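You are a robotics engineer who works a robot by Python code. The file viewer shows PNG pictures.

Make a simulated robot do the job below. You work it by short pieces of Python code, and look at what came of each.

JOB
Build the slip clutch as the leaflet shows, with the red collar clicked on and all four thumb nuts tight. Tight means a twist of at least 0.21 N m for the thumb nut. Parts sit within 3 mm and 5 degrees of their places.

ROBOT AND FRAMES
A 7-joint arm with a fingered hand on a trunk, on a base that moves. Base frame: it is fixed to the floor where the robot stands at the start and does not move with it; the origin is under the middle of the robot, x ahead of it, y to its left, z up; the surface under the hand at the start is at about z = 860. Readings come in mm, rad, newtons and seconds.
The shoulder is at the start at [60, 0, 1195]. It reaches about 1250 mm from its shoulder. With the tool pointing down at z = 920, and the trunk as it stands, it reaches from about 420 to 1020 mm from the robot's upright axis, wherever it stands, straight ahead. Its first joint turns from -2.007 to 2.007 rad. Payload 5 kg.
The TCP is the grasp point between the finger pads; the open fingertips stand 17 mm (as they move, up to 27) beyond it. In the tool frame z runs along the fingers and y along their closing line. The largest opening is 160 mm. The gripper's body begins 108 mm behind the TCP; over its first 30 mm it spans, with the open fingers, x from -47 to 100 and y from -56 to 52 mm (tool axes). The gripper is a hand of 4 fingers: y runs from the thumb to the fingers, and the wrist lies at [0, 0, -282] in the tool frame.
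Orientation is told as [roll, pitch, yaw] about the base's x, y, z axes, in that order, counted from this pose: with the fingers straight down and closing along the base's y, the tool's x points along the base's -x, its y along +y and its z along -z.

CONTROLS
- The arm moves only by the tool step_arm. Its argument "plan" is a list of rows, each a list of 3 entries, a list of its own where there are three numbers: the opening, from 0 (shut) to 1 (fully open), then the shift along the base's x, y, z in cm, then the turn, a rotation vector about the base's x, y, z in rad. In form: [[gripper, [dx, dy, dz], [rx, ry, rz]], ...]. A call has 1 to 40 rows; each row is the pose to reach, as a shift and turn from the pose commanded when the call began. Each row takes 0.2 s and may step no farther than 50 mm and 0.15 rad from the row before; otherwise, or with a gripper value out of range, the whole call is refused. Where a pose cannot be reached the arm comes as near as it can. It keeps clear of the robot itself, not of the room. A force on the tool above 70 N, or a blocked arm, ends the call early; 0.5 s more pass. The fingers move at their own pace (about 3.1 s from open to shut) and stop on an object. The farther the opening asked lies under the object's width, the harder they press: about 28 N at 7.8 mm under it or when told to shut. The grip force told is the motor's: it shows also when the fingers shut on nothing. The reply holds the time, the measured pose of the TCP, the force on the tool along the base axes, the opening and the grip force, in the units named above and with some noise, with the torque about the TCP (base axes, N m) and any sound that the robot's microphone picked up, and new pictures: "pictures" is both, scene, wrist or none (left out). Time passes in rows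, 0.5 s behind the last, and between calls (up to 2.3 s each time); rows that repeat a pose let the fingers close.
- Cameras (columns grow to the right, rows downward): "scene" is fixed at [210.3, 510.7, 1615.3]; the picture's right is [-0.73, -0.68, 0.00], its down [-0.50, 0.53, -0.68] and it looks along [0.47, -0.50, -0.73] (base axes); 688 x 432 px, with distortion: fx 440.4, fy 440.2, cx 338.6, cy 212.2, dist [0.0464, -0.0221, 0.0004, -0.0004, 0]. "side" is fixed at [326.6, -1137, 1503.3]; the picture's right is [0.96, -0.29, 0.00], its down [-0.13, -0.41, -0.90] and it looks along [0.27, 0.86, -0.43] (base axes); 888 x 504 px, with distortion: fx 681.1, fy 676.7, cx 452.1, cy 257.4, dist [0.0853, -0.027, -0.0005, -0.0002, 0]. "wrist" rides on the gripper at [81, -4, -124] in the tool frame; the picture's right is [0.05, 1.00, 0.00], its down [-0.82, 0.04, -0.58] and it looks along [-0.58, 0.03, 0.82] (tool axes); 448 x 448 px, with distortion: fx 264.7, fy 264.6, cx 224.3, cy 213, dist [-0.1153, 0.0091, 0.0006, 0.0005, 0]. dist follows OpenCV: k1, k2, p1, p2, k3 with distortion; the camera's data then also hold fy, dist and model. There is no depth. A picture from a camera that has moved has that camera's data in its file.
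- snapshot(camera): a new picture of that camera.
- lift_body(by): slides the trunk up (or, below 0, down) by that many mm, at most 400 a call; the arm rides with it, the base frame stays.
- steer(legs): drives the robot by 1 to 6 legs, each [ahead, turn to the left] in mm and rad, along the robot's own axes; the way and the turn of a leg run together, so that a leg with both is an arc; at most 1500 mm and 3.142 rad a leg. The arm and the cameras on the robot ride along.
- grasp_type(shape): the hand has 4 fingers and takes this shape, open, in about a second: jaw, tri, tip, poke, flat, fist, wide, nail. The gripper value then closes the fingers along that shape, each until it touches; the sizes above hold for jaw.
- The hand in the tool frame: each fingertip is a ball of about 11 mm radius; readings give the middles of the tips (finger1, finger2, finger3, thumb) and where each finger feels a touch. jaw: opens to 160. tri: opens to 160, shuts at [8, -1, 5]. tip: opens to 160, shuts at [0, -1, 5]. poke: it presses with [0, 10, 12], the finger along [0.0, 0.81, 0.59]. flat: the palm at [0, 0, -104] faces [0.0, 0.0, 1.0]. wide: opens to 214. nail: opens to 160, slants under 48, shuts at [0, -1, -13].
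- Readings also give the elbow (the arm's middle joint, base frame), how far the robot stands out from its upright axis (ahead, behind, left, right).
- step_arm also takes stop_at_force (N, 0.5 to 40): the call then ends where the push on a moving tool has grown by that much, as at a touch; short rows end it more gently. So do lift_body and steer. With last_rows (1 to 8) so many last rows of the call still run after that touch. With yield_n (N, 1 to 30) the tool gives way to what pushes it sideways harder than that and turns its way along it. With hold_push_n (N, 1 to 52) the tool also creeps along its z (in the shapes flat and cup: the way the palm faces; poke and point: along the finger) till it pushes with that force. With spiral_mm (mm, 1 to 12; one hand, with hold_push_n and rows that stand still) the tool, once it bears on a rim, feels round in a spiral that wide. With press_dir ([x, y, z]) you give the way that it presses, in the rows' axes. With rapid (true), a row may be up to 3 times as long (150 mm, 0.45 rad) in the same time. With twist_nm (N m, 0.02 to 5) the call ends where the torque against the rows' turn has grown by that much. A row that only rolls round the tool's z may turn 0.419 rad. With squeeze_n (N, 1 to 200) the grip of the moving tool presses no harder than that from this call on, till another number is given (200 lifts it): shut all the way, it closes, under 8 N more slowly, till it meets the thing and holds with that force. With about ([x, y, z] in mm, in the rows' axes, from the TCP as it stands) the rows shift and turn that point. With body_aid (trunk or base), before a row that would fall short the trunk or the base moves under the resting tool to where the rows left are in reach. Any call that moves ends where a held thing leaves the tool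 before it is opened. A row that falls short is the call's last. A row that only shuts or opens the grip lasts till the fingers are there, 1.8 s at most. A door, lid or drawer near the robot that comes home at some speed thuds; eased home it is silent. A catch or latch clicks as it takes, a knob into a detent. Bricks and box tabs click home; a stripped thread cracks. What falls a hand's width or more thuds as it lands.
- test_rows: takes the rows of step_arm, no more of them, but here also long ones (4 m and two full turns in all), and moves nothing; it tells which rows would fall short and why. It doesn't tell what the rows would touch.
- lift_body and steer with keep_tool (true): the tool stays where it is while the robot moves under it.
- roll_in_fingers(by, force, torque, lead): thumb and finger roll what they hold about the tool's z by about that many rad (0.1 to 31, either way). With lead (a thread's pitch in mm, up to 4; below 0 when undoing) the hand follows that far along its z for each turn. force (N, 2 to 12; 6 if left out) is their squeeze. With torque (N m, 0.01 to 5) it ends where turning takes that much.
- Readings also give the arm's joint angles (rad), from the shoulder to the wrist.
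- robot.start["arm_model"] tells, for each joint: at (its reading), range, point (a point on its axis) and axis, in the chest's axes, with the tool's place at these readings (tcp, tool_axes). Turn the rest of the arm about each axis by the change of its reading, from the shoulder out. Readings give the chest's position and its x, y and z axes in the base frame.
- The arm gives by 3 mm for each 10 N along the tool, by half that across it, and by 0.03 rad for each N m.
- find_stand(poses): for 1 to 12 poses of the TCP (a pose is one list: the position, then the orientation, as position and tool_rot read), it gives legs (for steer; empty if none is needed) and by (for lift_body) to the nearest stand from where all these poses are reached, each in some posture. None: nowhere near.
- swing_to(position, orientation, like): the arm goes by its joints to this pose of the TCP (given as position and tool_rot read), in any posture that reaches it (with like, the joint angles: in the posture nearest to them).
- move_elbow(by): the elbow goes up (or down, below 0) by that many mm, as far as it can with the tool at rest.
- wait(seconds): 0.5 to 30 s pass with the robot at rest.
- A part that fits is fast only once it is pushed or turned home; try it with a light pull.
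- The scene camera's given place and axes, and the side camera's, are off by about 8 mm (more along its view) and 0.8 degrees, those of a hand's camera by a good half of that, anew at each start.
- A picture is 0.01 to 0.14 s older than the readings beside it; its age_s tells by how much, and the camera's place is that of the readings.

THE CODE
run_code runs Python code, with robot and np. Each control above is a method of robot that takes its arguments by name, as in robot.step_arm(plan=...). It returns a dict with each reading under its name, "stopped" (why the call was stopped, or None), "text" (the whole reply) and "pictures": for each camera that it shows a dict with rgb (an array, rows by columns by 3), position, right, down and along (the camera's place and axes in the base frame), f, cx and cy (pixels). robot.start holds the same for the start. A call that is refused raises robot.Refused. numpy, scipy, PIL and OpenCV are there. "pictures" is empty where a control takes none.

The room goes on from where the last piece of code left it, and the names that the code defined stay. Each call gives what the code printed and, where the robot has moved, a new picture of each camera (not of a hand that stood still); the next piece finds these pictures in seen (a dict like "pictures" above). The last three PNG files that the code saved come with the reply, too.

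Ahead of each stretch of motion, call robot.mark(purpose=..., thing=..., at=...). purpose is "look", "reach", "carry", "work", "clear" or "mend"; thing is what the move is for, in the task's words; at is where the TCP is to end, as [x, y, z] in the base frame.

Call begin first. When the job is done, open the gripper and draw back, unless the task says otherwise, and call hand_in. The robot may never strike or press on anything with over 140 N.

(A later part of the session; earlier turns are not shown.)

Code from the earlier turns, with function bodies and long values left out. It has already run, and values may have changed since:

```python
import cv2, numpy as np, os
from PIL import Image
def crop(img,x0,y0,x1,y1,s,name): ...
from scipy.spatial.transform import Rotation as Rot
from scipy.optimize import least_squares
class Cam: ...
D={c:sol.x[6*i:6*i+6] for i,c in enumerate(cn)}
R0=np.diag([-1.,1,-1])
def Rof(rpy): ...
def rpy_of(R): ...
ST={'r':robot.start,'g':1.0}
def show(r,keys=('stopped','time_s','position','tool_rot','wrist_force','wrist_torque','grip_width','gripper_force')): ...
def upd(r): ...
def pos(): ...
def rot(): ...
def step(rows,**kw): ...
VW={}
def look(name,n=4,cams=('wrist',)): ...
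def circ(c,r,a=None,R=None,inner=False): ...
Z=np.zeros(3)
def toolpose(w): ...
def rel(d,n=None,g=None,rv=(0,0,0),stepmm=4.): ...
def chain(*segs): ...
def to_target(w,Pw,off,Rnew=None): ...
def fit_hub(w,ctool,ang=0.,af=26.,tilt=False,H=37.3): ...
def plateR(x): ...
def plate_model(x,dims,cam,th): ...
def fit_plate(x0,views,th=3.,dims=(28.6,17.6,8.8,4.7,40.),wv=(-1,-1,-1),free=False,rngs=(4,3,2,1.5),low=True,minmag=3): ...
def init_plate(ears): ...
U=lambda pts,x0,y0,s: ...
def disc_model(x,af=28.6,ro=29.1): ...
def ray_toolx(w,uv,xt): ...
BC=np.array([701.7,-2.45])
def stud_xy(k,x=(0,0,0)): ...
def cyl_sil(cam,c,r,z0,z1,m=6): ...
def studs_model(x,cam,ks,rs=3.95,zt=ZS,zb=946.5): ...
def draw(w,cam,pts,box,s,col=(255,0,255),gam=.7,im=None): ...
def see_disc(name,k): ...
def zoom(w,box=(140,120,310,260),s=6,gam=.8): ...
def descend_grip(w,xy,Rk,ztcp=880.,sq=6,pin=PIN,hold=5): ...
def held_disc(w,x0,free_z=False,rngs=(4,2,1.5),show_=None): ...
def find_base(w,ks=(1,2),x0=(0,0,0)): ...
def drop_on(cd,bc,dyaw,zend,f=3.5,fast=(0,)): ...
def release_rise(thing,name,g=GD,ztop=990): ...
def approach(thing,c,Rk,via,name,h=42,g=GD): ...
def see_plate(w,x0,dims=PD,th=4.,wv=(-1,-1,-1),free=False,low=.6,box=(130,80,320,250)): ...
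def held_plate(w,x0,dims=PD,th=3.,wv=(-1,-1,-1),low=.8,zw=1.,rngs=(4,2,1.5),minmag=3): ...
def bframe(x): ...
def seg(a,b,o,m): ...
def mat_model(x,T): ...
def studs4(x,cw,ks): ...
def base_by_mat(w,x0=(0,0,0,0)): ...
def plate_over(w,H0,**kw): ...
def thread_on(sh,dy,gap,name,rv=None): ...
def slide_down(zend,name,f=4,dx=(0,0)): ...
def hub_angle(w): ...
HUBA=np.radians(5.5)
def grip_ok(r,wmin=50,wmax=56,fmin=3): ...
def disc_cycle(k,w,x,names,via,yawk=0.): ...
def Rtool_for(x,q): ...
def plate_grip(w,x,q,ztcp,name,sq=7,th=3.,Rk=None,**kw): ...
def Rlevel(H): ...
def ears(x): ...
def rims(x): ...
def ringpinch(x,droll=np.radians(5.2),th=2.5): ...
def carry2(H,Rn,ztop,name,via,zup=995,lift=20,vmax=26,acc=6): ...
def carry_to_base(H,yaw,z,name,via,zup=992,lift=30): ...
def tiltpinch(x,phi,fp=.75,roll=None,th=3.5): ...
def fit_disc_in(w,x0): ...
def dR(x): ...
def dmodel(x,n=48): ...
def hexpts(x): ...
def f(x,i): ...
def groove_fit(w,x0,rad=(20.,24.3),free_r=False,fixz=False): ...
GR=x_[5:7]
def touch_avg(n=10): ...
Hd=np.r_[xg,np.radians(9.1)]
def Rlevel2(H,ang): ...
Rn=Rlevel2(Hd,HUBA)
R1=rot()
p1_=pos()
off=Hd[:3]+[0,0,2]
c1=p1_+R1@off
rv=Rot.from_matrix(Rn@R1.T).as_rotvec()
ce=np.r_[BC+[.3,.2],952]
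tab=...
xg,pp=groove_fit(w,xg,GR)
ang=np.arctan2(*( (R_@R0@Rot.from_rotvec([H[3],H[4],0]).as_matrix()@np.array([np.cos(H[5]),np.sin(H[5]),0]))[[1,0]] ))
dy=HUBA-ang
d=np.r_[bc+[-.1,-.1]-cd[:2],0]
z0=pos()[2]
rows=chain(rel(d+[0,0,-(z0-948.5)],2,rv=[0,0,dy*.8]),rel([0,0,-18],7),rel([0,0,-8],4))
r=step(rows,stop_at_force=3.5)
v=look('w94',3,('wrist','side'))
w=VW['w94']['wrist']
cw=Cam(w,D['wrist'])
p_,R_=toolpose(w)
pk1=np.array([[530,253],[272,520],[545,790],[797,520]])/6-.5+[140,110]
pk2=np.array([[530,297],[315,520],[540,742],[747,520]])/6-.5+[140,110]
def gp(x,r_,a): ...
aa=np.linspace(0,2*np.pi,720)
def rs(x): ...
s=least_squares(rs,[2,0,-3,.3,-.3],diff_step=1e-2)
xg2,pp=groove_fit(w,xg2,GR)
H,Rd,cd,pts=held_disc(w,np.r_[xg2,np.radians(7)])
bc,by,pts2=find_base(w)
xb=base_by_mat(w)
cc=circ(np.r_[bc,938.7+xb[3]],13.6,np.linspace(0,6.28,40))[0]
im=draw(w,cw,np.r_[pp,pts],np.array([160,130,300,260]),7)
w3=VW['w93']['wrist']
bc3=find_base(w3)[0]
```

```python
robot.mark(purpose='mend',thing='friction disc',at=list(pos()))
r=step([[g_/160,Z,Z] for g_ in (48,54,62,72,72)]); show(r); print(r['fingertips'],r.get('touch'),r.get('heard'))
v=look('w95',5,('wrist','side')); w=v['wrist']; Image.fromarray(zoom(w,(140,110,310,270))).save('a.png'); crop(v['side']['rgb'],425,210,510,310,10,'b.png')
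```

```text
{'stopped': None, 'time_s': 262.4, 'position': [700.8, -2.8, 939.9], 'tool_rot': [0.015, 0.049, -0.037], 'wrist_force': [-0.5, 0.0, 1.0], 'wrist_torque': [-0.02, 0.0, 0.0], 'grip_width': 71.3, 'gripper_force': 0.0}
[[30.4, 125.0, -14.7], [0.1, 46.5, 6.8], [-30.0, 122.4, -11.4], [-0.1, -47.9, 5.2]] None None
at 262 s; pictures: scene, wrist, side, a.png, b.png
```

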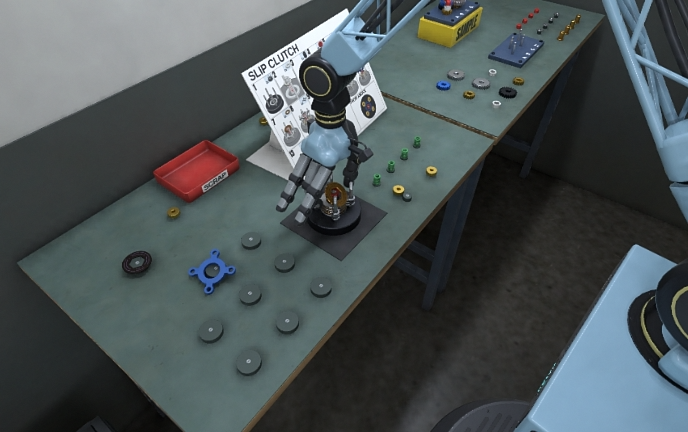

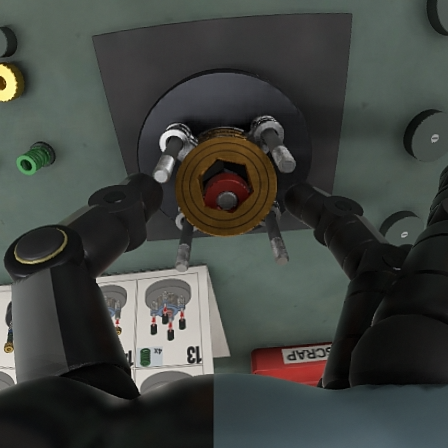

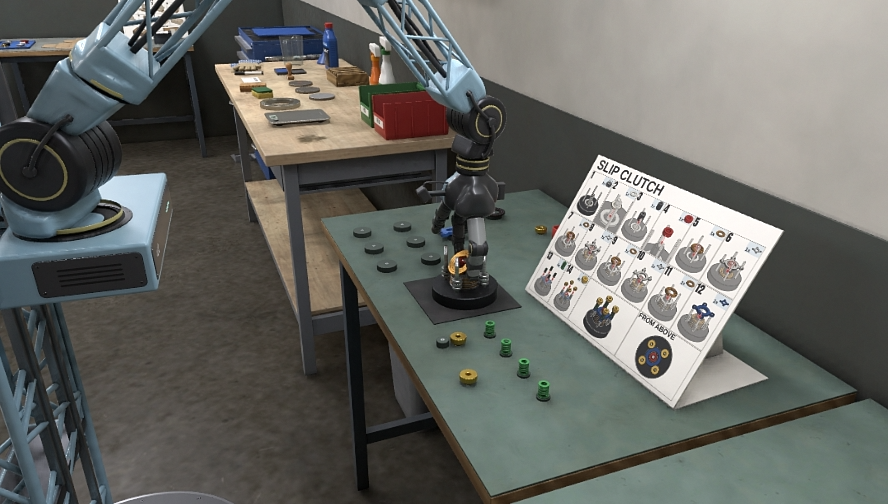

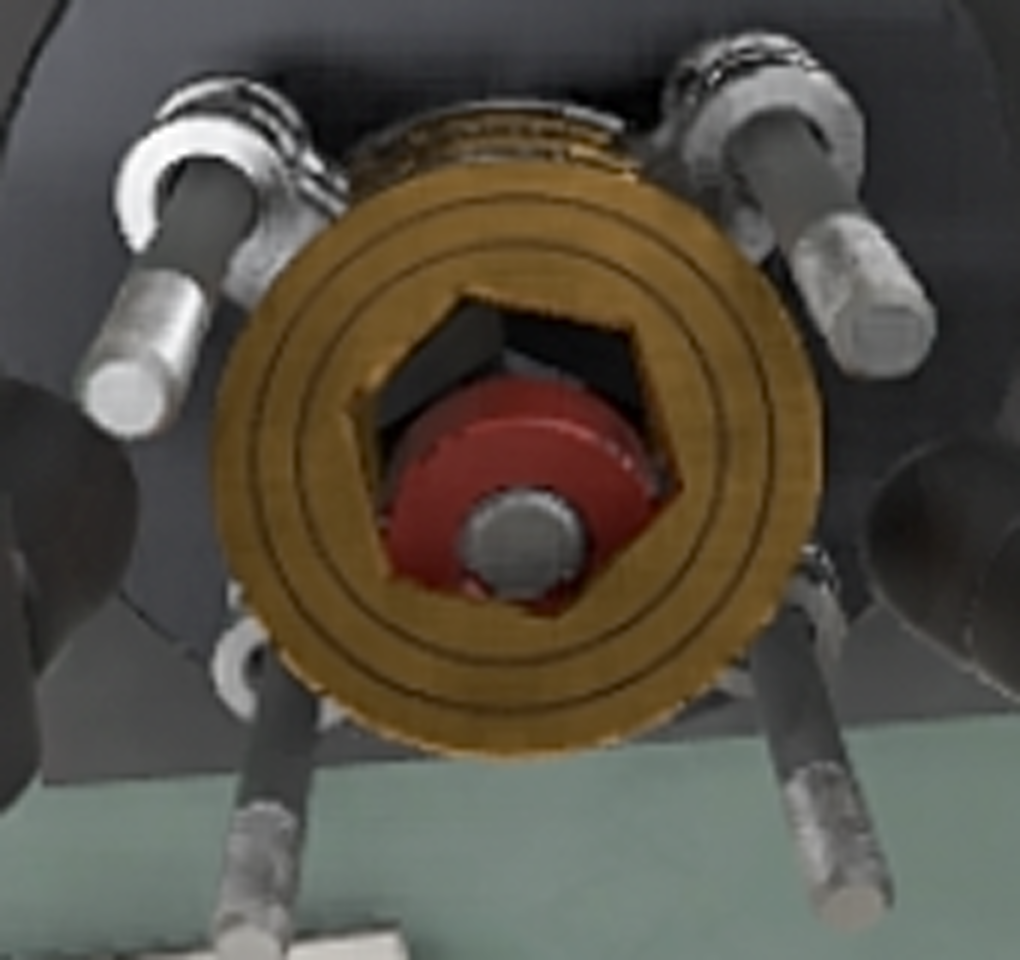

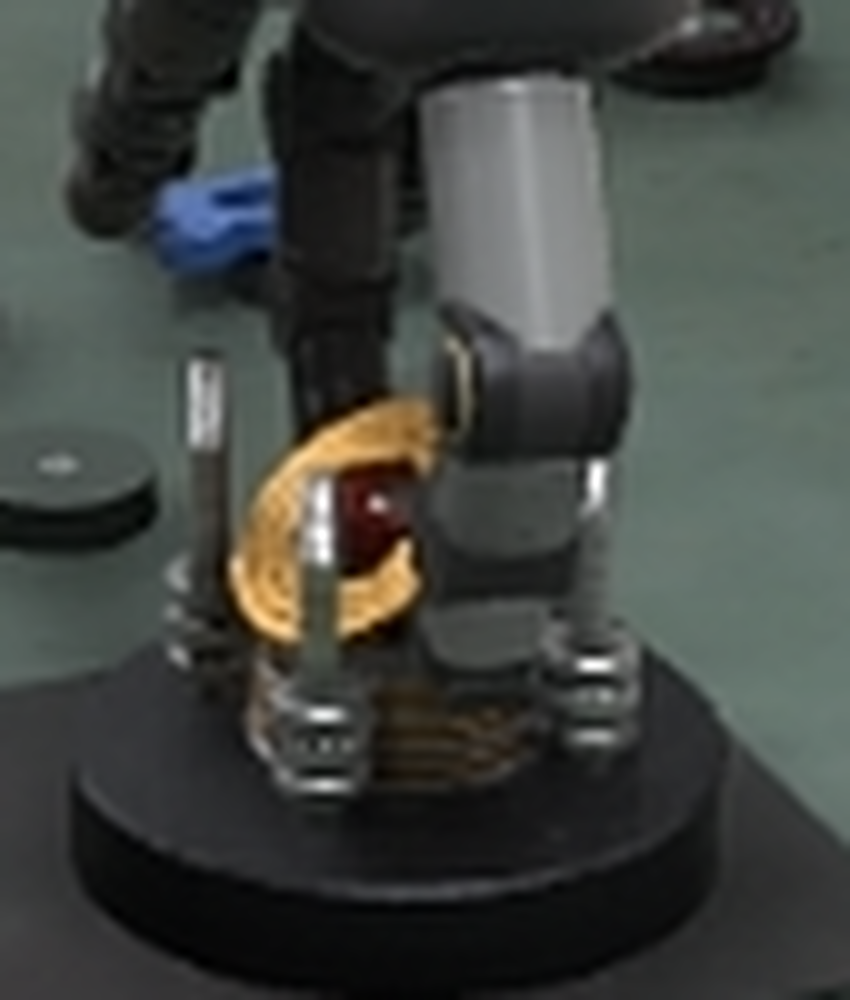

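```python
cw=Cam(w,D['wrist']); p_,R_=toolpose(w)
pk1=np.array([[520,195],[250,460],[515,715],[775,460]])/6-.5+[140,110]; pk2=np.array([[520,240],[297,455],[515,665],[727,455]])/6-.5+[140,110]
best=None
for t0 in ([.2,-.7],[0,-.7],[.1,-.5]):
    s=least_squares(rs,[8,-1,2]+t0,diff_step=1e-2); print(s.x,s.cost)
    xg2,pp=groove_fit(w,s.x,GR); xg2,pp=groove_fit(w,xg2,GR)
s=least_squares(rs,[8,-1,2,.15,-.7],diff_step=1e-2); xg2,pp=groove_fit(w,s.x,GR); xg2,pp=groove_fit(w,xg2,GR)
H,Rd,cd,pts=held_disc(w,np.r_[xg2,np.radians(18)]); bc,by,pts2=find_base(w); xb=base_by_mat(w)
Rdw=R_@R0@Rot.from_rotvec([*xg2[3:5],0]).as_matrix(); cdw=p_+R_@xg2[:3]
print('disc',cdw,'normal',Rdw[:,2],'base',bc,bframe(xb)[1]); n_=Rdw[:,2]; print(np.degrees(np.arccos(n_[2])),np.degrees(np.arctan2(n_[1],n_[0])))
Image.fromarray(draw(w,cw,np.r_[pp,pts],np.array([160,120,300,250]),7)).save('a.png')
sd=VW['w95']['side']; Image.fromarray(draw(sd,Cam(sd,D['side']),pts,np.array([430,225,505,305]),12)).save('b.png')
```

```text
[ 8.03 -2.05  3.28  0.12 -0.67] 0.0730324750787269
[ 7.64 -2.23  4.2 ] [  9.55 -40.41] [] 0.083 144
[ 7.64 -2.23  4.21] [  9.55 -40.38] [] 0.094 144
[ 8.06 -1.66  3.26 -0.02 -0.68] 0.06576400763083289
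[ 7.63 -2.23  4.21] [  9.51 -40.37] [] 0.087 144
[ 7.65 -2.24  4.2 ] [  9.54 -40.44] [] 0.092 144
[ 7.84 -1.69  3.51 -0.   -0.66] 0.07113273835032319
[ 7.64 -2.23  4.21] [  9.55 -40.38] [] 0.094 144
[ 7.65 -2.24  4.2 ] [  9.58 -40.41] [] 0.092 144
[ 7.65 -2.23  4.2 ] [  9.51 -40.42] [] 0.085 144
[ 7.64 -2.24  4.21] [  9.59 -40.38] [] 0.084 144
held [ 7.08 -2.11  4.2 ] [  8.15 -38.33  20.91] 0.25 91
base [-1.19  0.17] -0.0062940735864904845 0.19 51
mat [-1.4  -0.06  0.93] -0.12 0.12 80
disc [692.44  -3.76 935.49] normal [-0.61 -0.14  0.78] base [700.51  -2.28] [700.3   -2.51   0.93]
39.02637943665998 -167.1235260320192
at 262 s; pictures: a.png, b.png
```

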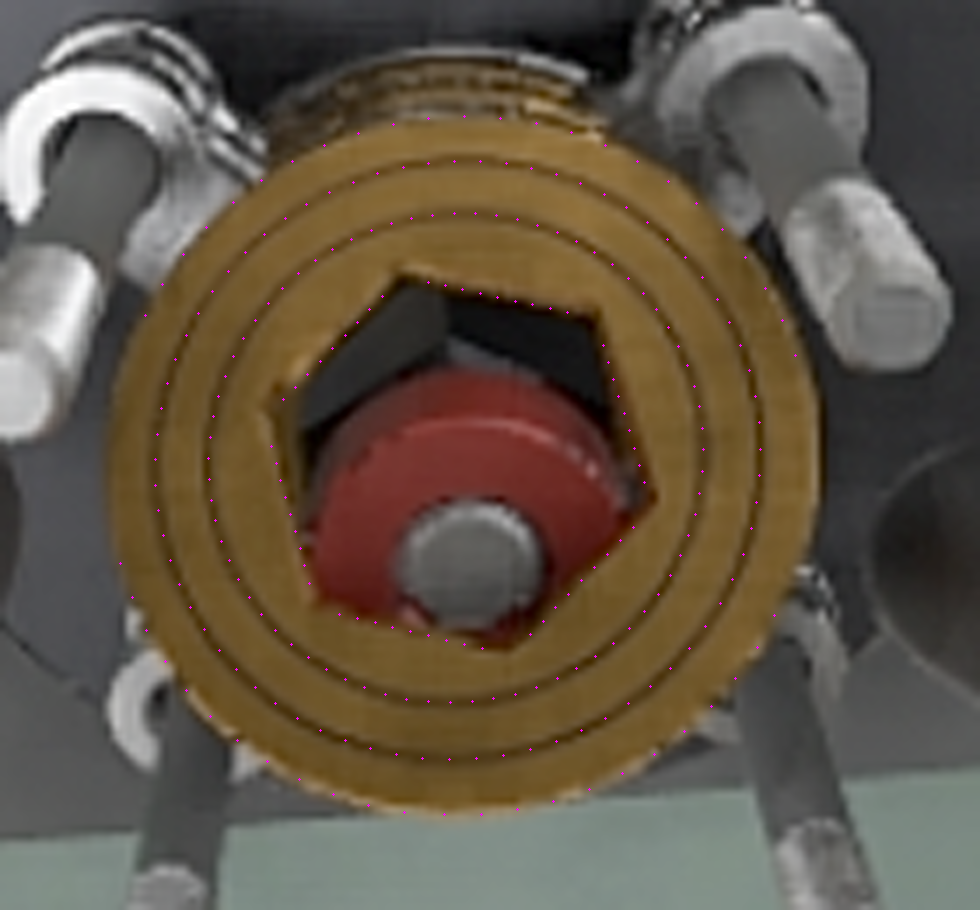

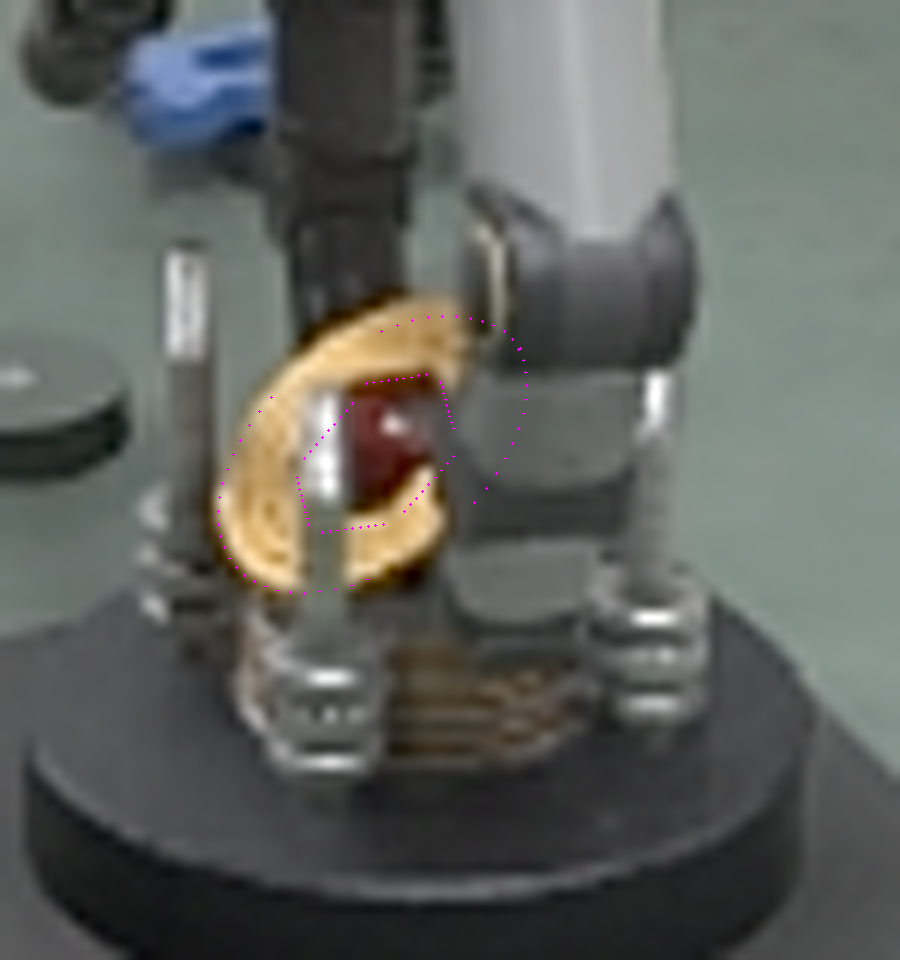

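```python
PIND=np.array([-1.4,-2.6,4.3])
tv=Rot.from_matrix(Rdw).as_rotvec()
ax=np.cross([0,0,1],n_); Rt=Rot.from_rotvec(ax/np.linalg.norm(ax)*np.arccos(n_[2])).as_matrix()
hv=Rt.T@(R_@R0@Rot.from_rotvec([*H[3:5],0]).as_matrix()@np.array([np.cos(H[5]),np.sin(H[5]),0])); print('hex',np.degrees(np.arctan2(hv[1],hv[0])))
Rk=Rt@Rof([0,0,np.radians(13.5)])
d,rv=to_target(w,cdw,PIND,Rk); print(d,rv,rpy_of(Rk))
for t in (0,.25,.5,.75,1):
    R=Rot.from_rotvec(rv*t).as_matrix()@R_; pp_=p_+d*t
    for nm,o in (('f',[-.5,45,6.5]),('t',[-.5,-49.5,4.5]),('f shut',[-.5,35.2,6]),('t shut',[-.5,-40.3,4])):
        q=pp_+R@np.array(o); print(nm,round(min(np.linalg.norm(q[:2]-stud_xy(k,xb)) for k in range(4))-15,1),end='  ')
    print()
g=ST['g']
rows=[[g,d*t/10,rv*t] for t in (.08,.22,.39,.56,.73,.88,.97,1)]
r=step(rows,stop_at_force=5); show(r); print(r.get('touch')); r=upd(robot.wait(seconds=.5))
w=look('w96',5,('wrist',))['wrist']; cw=Cam(w,D['wrist'])
xg,pp=groove_fit(w,np.r_[PIND,0,0],GR); xg,pp=groove_fit(w,xg,GR)
Image.fromarray(draw(w,cw,pp,np.array([140,110,310,270]),6)).save('a.png')
```

```text
hex 18.243310033608058
[-12.22  -0.17  -1.43] [ 0.05 -0.73  0.26] [-0.01 -0.68  0.24]
f 13.1  t 15.2  f shut 9.6  t shut 11.1  
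f 17.5  t 16.1  f shut 14.0  t shut 11.5  
f 15.1  t 16.9  f shut 10.5  t shut 11.9  
f 11.3  t 17.5  f shut 6.3  t shut 12.0  
f 8.0  t 17.7  f shut 2.3  t shut 11.9  
{'stopped': None, 'time_s': 264.4, 'position': [687.7, 0.7, 937.8], 'tool_rot': [-0.011, -0.679, 0.238], 'wrist_force': [-0.1, -0.1, 0.8], 'wrist_torque': [0.03, 0.01, 0.01], 'grip_width': 71.5, 'gripper_force': 0.2}
None
[-0.44 -1.68  4.64] [ 1.2  -1.08] [] 0.326 56
[ 2.97 -2.31 -0.85] [10.52 -0.59] [] 0.182 63
at 265 s; pictures: scene, wrist, side, a.png
```

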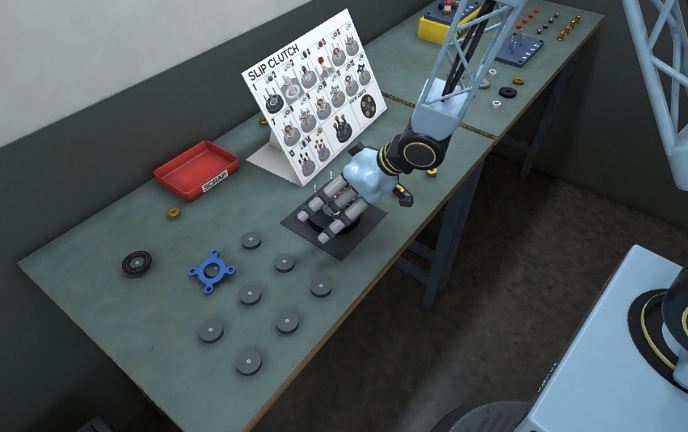

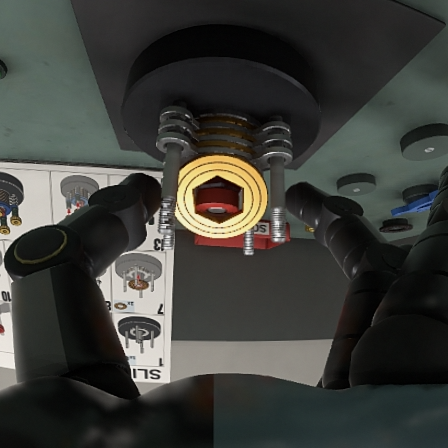

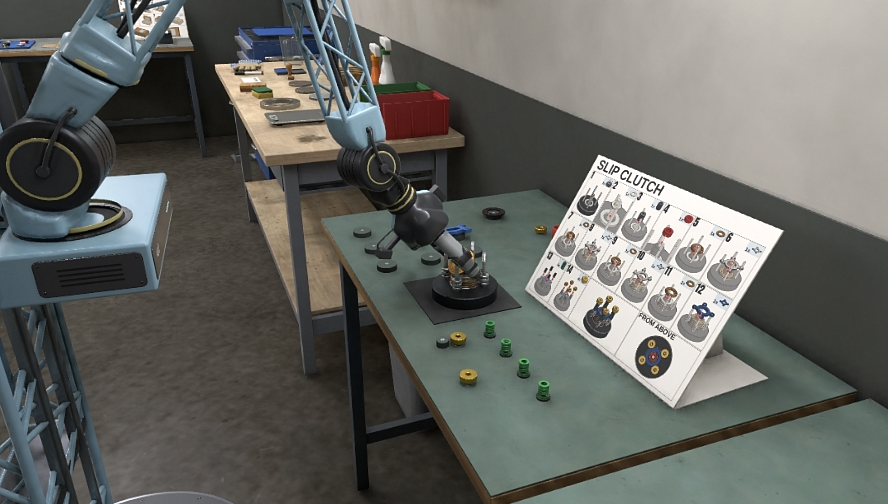

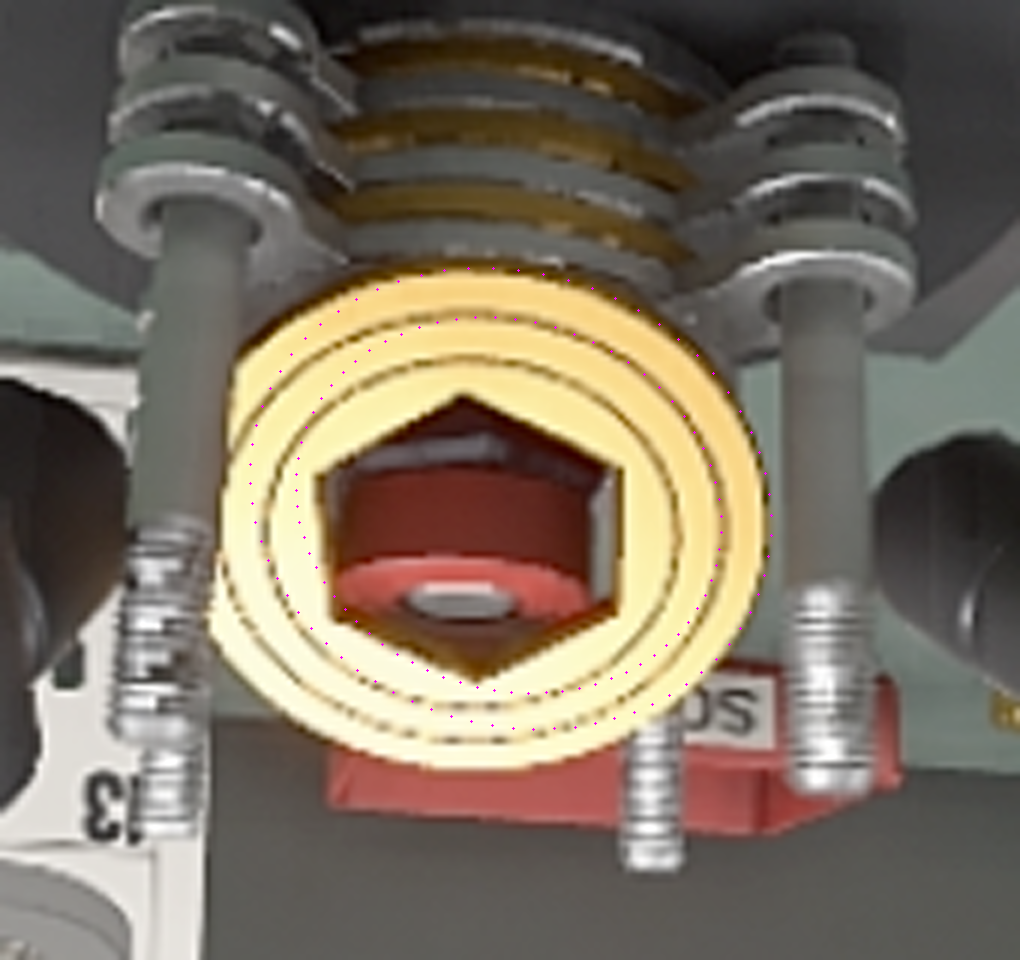

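```python
p_,R_=toolpose(w)
pk1=np.array([[470,315],[222,535],[472,742],[726,535]])/6-.5+[140,110]; pk2=np.array([[470,357],[267,535],[472,708],[680,535]])/6-.5+[140,110]
s=least_squares(rs,[-3,-5,3,0.02,0.02],diff_step=1e-2); print(s.x,s.cost)
xg,pp=groove_fit(w,s.x,GR); xg,pp=groove_fit(w,xg,GR)
H,Rd,cd,pts=held_disc(w,np.r_[xg,np.radians(4)])
Image.fromarray(draw(w,cw,np.r_[pp,pts],np.array([140,110,310,270]),6)).save('a.png')
print(R_@(xg[:3]-PIND))
```

```text
[-3.35 -4.99  4.02 -0.01 -0.01] 0.15331544814161827
[-3.44 -5.26  4.04] [ 0.21 -0.03] [] 0.095 143
[-3.42 -5.26  4.02] [ 0.23 -0.01] [] 0.098 143
held [-3.46 -5.24  4.03] [1.29 1.88 3.67] 0.33 74
[ 1.97 -2.26  1.5 ]
at 265 s; pictures: a.png
```

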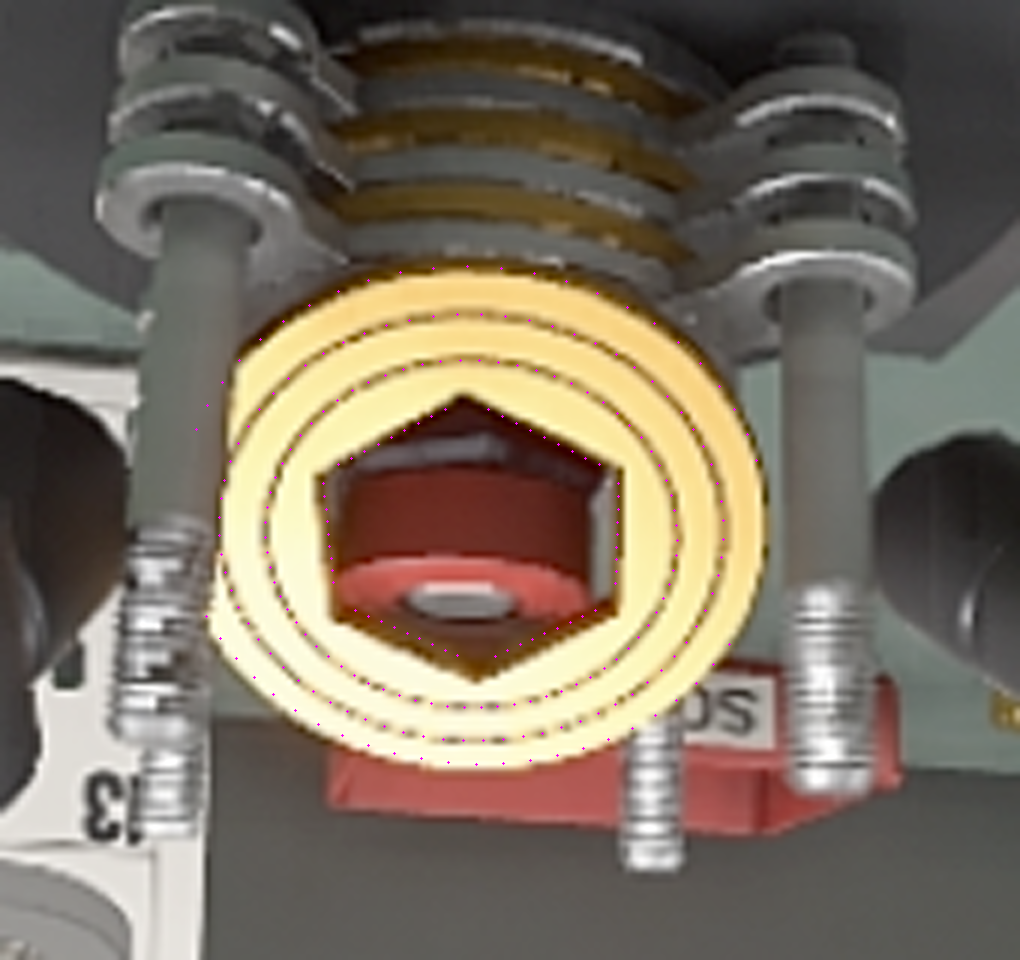

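```python
d=R_@(xg[:3]-PIND)
r=step(rel(d,2,g=66/160)); show(r)
w=look('w97',5,('wrist',))['wrist']; cw=Cam(w,D['wrist']); p_,R_=toolpose(w)
def groove_best(w,x0,span=1.5):
    import io,contextlib
    best=None
    for dx in (-span,0,span):
        for dy_ in (-span,0,span):
            buf=io.StringIO()
            with contextlib.redirect_stdout(buf):
                x_,pp=groove_fit(w,np.array(x0[:5])+[dx,dy_,0,0,0],GR); x_,pp=groove_fit(w,x_,GR)
            n=int(buf.getvalue().split()[-1])
            if best is None or n>best[0]: best=(n,x_,pp)
            if n>=140: break
        if best[0]>=140: break
    print('groove',best[1][:3],np.degrees(best[1][3:]),best[0]); return best[1],best[2]
xg,pp=groove_best(w,np.r_[PIND,0,0])
Image.fromarray(draw(w,cw,pp,np.array([140,110,310,270]),6)).save('a.png')
```

```text
{'stopped': None, 'time_s': 265.7, 'position': [689.7, -1.9, 940.3], 'tool_rot': [-0.011, -0.679, 0.238], 'wrist_force': [-0.6, 0.9, -0.8], 'wrist_torque': [0.0, 0.04, 0.0], 'grip_width': 66.1, 'gripper_force': 0.0}
groove [-1.38 -2.86  4.04] [0.18 0.01] 144
at 266 s; pictures: scene, wrist, side, a.png
```

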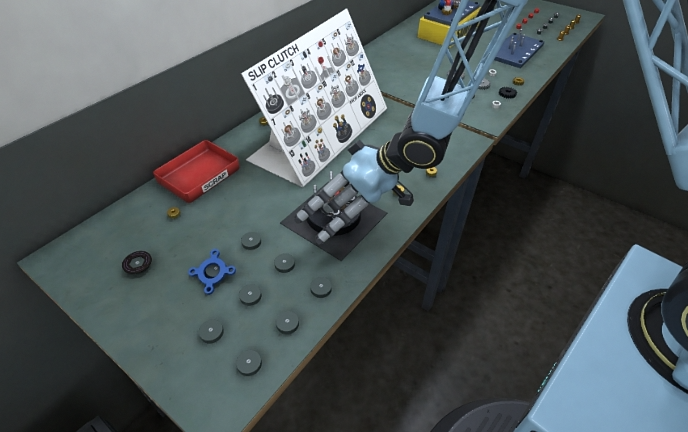

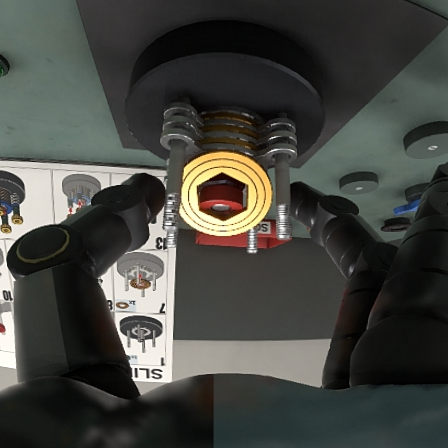

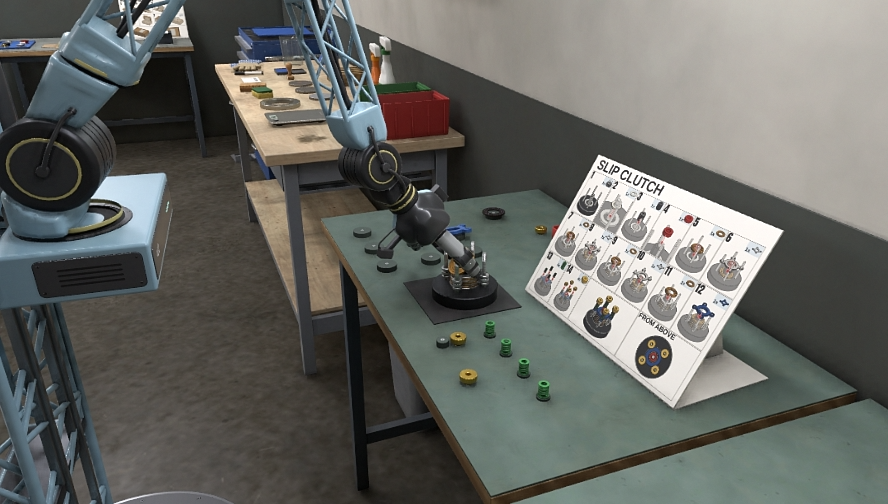

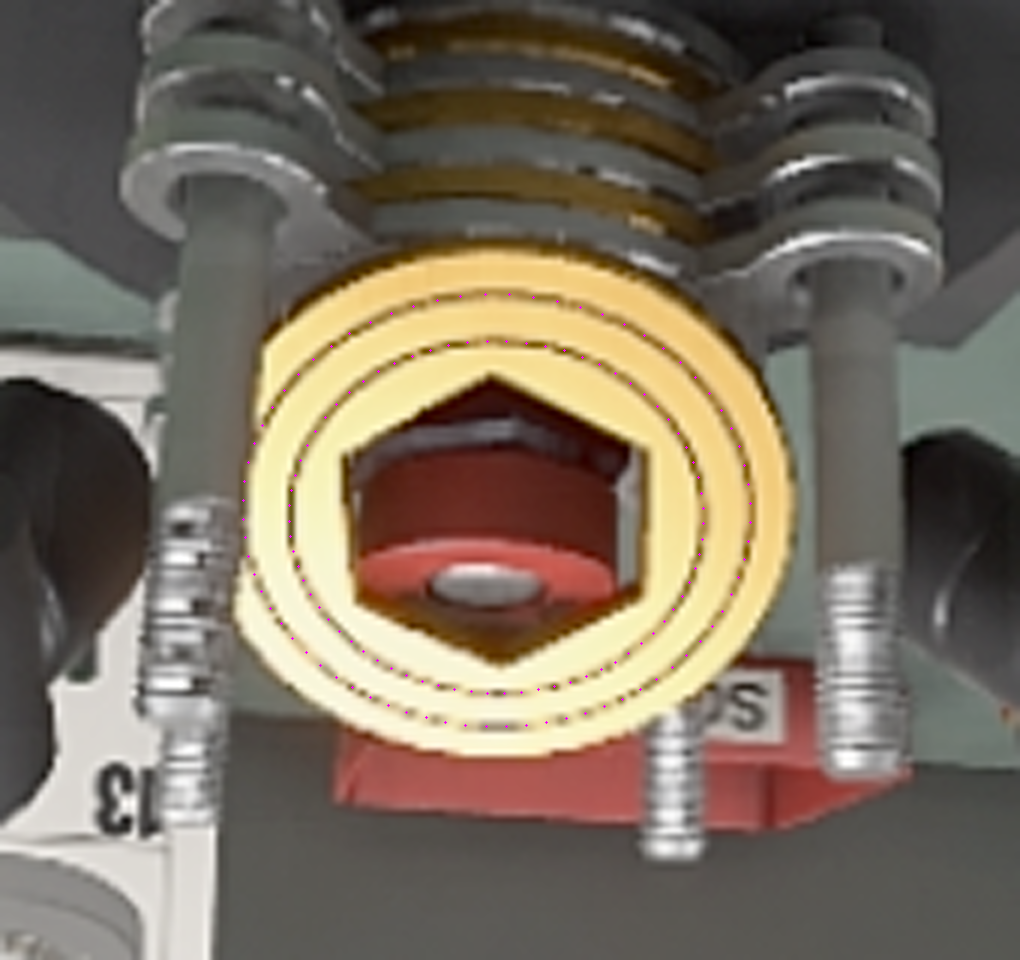

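```python
r=step([[0,Z,Z]]*4,squeeze_n=8); show(r); print(r['fingertips'],r.get('touch')); grip_ok(r)
w=look('w98',3,('wrist',))['wrist']; xg,pp=groove_best(w,xg,.8); H,Rd,cd,pts=held_disc(w,np.r_[xg,np.radians(3.7)])
Hd=np.r_[xg,np.radians(3.7)]
Rn=Rlevel2(Hd,HUBA); print(rpy_of(Rn))
R1=rot(); p1_=pos(); off=Hd[:3]+[0,0,2]; c1=p1_+R1@off; print('mid',c1)
rv=Rot.from_matrix(Rn@R1.T).as_rotvec(); ce=np.r_[c1[:2]+[6.9,1.1],947]
tab=[(.02,3,0),(.15,8,0),(.45,14,.04),(.8,19,.14),(1,21,.29),(1,21,.45),(1,19,.62),(1,17,.78),(1,15,.91),(1,13.5,.98),(1,12.5,1)]
rows=[]
for a,z,b in tab:
    c=np.r_[c1[:2]+(ce[:2]-c1[:2])*a,c1[2]+z]; R=Rot.from_rotvec(rv*b).as_matrix()@R1
    rows.append([0,(c-R@off-p1_)/10,rv*b])
robot.mark(purpose='carry',thing='friction disc',at=[701,0,923])
r=step(rows); show(r); print(r['fingertips'],r.get('touch'),r.get('heard'))
def disc_over(name,xg,h5):
    v=look(name,5,('wrist',)); w=v['wrist']
    xg,pp=groove_best(w,xg,.8)
    H,Rd,cd,pts=held_disc(w,np.r_[xg,h5]); bc,by,pts2=find_base(w); xb=base_by_mat(w); p_,R_=toolpose(w); cd=p_+R_@xg[:3]
    Rw=R_@R0@Rot.from_rotvec([xg[3],xg[4],0]).as_matrix(); hv=Rw@np.array([np.cos(H[5]),np.sin(H[5]),0]); dy=HUBA+xb[2]-np.arctan2(hv[1],hv[0])
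    print('disc',cd,'studs',bc,'mat',bframe(xb)[1],'shift',(bc+bframe(xb)[1][:2])/2-cd[:2],'dyaw',np.degrees(dy),Rw[:,2],'gap',cd[2]-4-938.7-xb[3])
    cc=circ(np.r_[bc,938.7+xb[3]],13.4,np.linspace(0,6.28,40))[0]; cw=Cam(w,D['wrist']); bx=np.array([180,150,270,235])
    im=draw(w,cw,np.r_[pp,pts],bx,11,gam=.6); Image.fromarray(draw(w,cw,cc,bx,11,(0,255,255),im=im)).save('a.png')
    return w,xg,H[5],(bc+bframe(xb)[1][:2])/2-cd[:2],dy,cd[2]-4-938.7-xb[3]
w,xg,h5,sh,dy,gap=disc_over('w99',xg,Hd[5])
```

```text
{'stopped': None, 'time_s': 267.4, 'position': [689.6, -2.0, 940.2], 'tool_rot': [-0.011, -0.679, 0.238], 'wrist_force': [1.3, -0.5, 0.8], 'wrist_torque': [-0.03, 0.03, -0.01], 'grip_width': 52.2, 'gripper_force': 8.5}
[[29.8, 106.8, -2.0], [-0.4, 35.5, 5.9], [-29.5, 106.0, -0.3], [0.3, -38.2, 4.5]] [None, [-1.4, 27.3, 6.2], None, [0.9, -29.2, 3.8]]
groove [-1.5  -2.56  4.25] [-0.38 -0.05] 144
held [-1.65 -2.61  4.25] [1.29 1.22 3.82] 0.24 77
[0.01 0.   0.03]
mid [695.15  -3.36 936.3 ]
{'stopped': None, 'time_s': 270.0, 'position': [701.3, 1.2, 954.6], 'tool_rot': [0.01, 0.0, 0.037], 'wrist_force': [0.3, 0.4, 0.5], 'wrist_torque': [-0.03, 0.05, -0.01], 'grip_width': 52.1, 'gripper_force': 8.2}
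[[30.0, 95.8, 5.2], [-0.5, 37.0, 5.8], [-30.3, 94.3, 4.5], [0.3, -38.2, 4.5]] [None, [-0.9, 28.2, 6.4], None, [1.4, -28.8, 3.5]] None
groove [-1.54 -2.3   4.54] [-0.89 -0.46] 144
held [-1.36 -2.28  4.54] [-1.73 -0.57  3.9 ] 0.16 103
base [0.14 0.64] -0.012821156047791934 0.15 53
mat [ 0.03  0.6  -0.11] 0.09 0.15 80
disc [703.19  -1.19 949.7 ] studs [701.84  -1.81] mat [701.73  -1.85  -0.11] shift [-1.41 -0.64] dyaw -0.4102791778599576 [-0.01  0.01  1.  ] gap 7.11601072888114
at 270 s; pictures: scene, wrist, side, a.png
```

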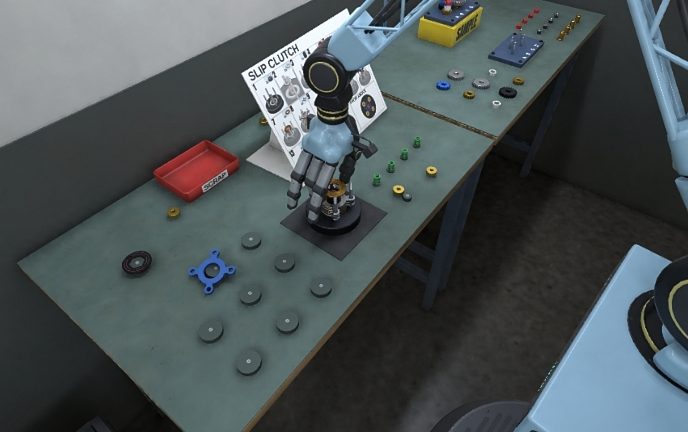

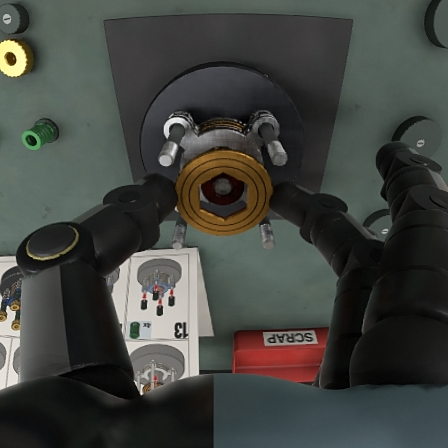

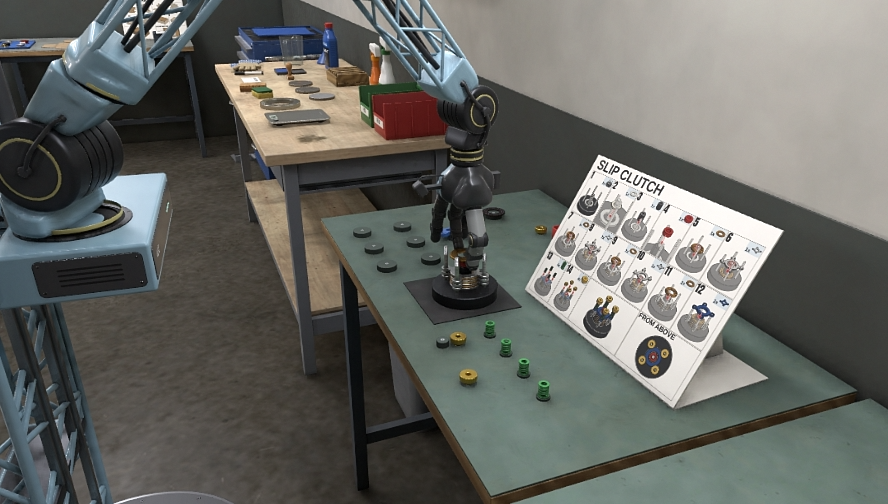

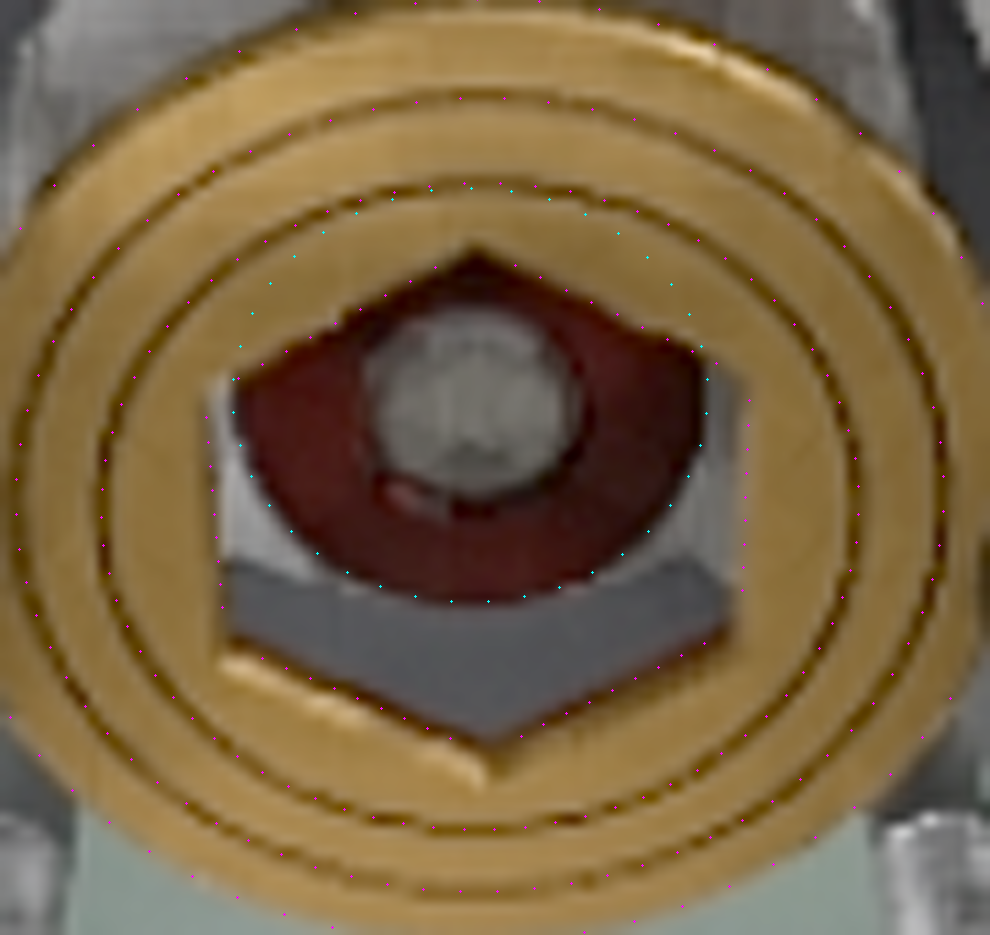

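```python
import io,contextlib
for nm,x0 in [('w41',[-.6,-2.4,4.7]),('w52',[-1.6,-1.6,5.5]),('w69',[-2,-2.6,6]),('w40',[-.6,-3.1,4.7]),('w51',[-1.6,-1.6,5.5]),('w68',[-2.6,-2.6,6.6]),('w93',[-.3,-2.5,4.4])]:
    ww=VW[nm]['wrist']
    with contextlib.redirect_stdout(io.StringIO()):
        x_,pp=groove_best(ww,x0+[0,0],.8); b_=find_base(ww)[0]; xb_=base_by_mat(ww)
    q,Rq=toolpose(ww); c_=q+Rq@x_[:3]
    print(nm,x_[:3],np.degrees(x_[3:]),'disc-studs',c_[:2]-b_,'disc-mat',c_[:2]-bframe(xb_)[1][:2],'z',round(c_[2]-xb_[3],2))
```

```text
w41 [-0.68 -2.46  4.66] [-0.26 -1.94] disc-studs [ 1.58 -0.28] disc-mat [ 0.93 -0.62] z 903.6
w52 [-1.64 -1.53  5.24] [-0.17 -0.3 ] disc-studs [ 1.57 -0.  ] disc-mat [ 1.  -0.6] z 901.85
w69 [-2.35 -2.74  6.04] [ 0.25 -0.1 ] disc-studs [ 2.19 -0.09] disc-mat [ 2.   -0.06] z 910.06
w40 [-0.68 -3.12  4.76] [-0.22 -1.37] disc-studs [0.62 1.36] disc-mat [0.92 1.34] z 951.66
w51 [-1.63 -1.6   5.61] [-0.58 -0.57] disc-studs [ 2.94 -0.01] disc-mat [2.98 0.02] z 951.74
w68 [-2.65 -2.64  6.69] [-0.05  0.23] disc-studs [ 1.83 -0.92] disc-mat [ 1.51 -0.87] z 950.66
w93 [-0.28 -2.46  4.45] [-1.18 -2.82] disc-studs [ 1.52 -1.35] disc-mat [ 1.86 -1.09] z 952.2
at 270 s; pictures: none, as the robot has not moved
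```

```python
rows=chain(rel([0,-.75,-4.5],2),rel([0,0,-6],4),rel([0,0,-5],2),rel([0,0,-6],4),rel([0,0,-9.5],4))
r=step(rows,stop_at_force=3); show(r); print(r.get('touch'),r.get('heard'))
v=look('w100',3,('wrist','side')); Image.fromarray(zoom(v['wrist'],(140,110,310,270))).save('a.png'); crop(v['side']['rgb'],425,210,510,310,10,'b.png')
```

```text
{'stopped': None, 'time_s': 273.6, 'position': [700.2, 0.4, 924.1], 'tool_rot': [0.01, 0.0, 0.037], 'wrist_force': [-0.2, -0.3, -1.2], 'wrist_torque': [-0.01, -0.03, 0.05], 'grip_width': 52.1, 'gripper_force': 8.1}
[None, [0.2, 27.9, 5.8], None, [1.0, -28.9, 4.2]] None
at 274 s; pictures: scene, wrist, side, a.png, b.png
```

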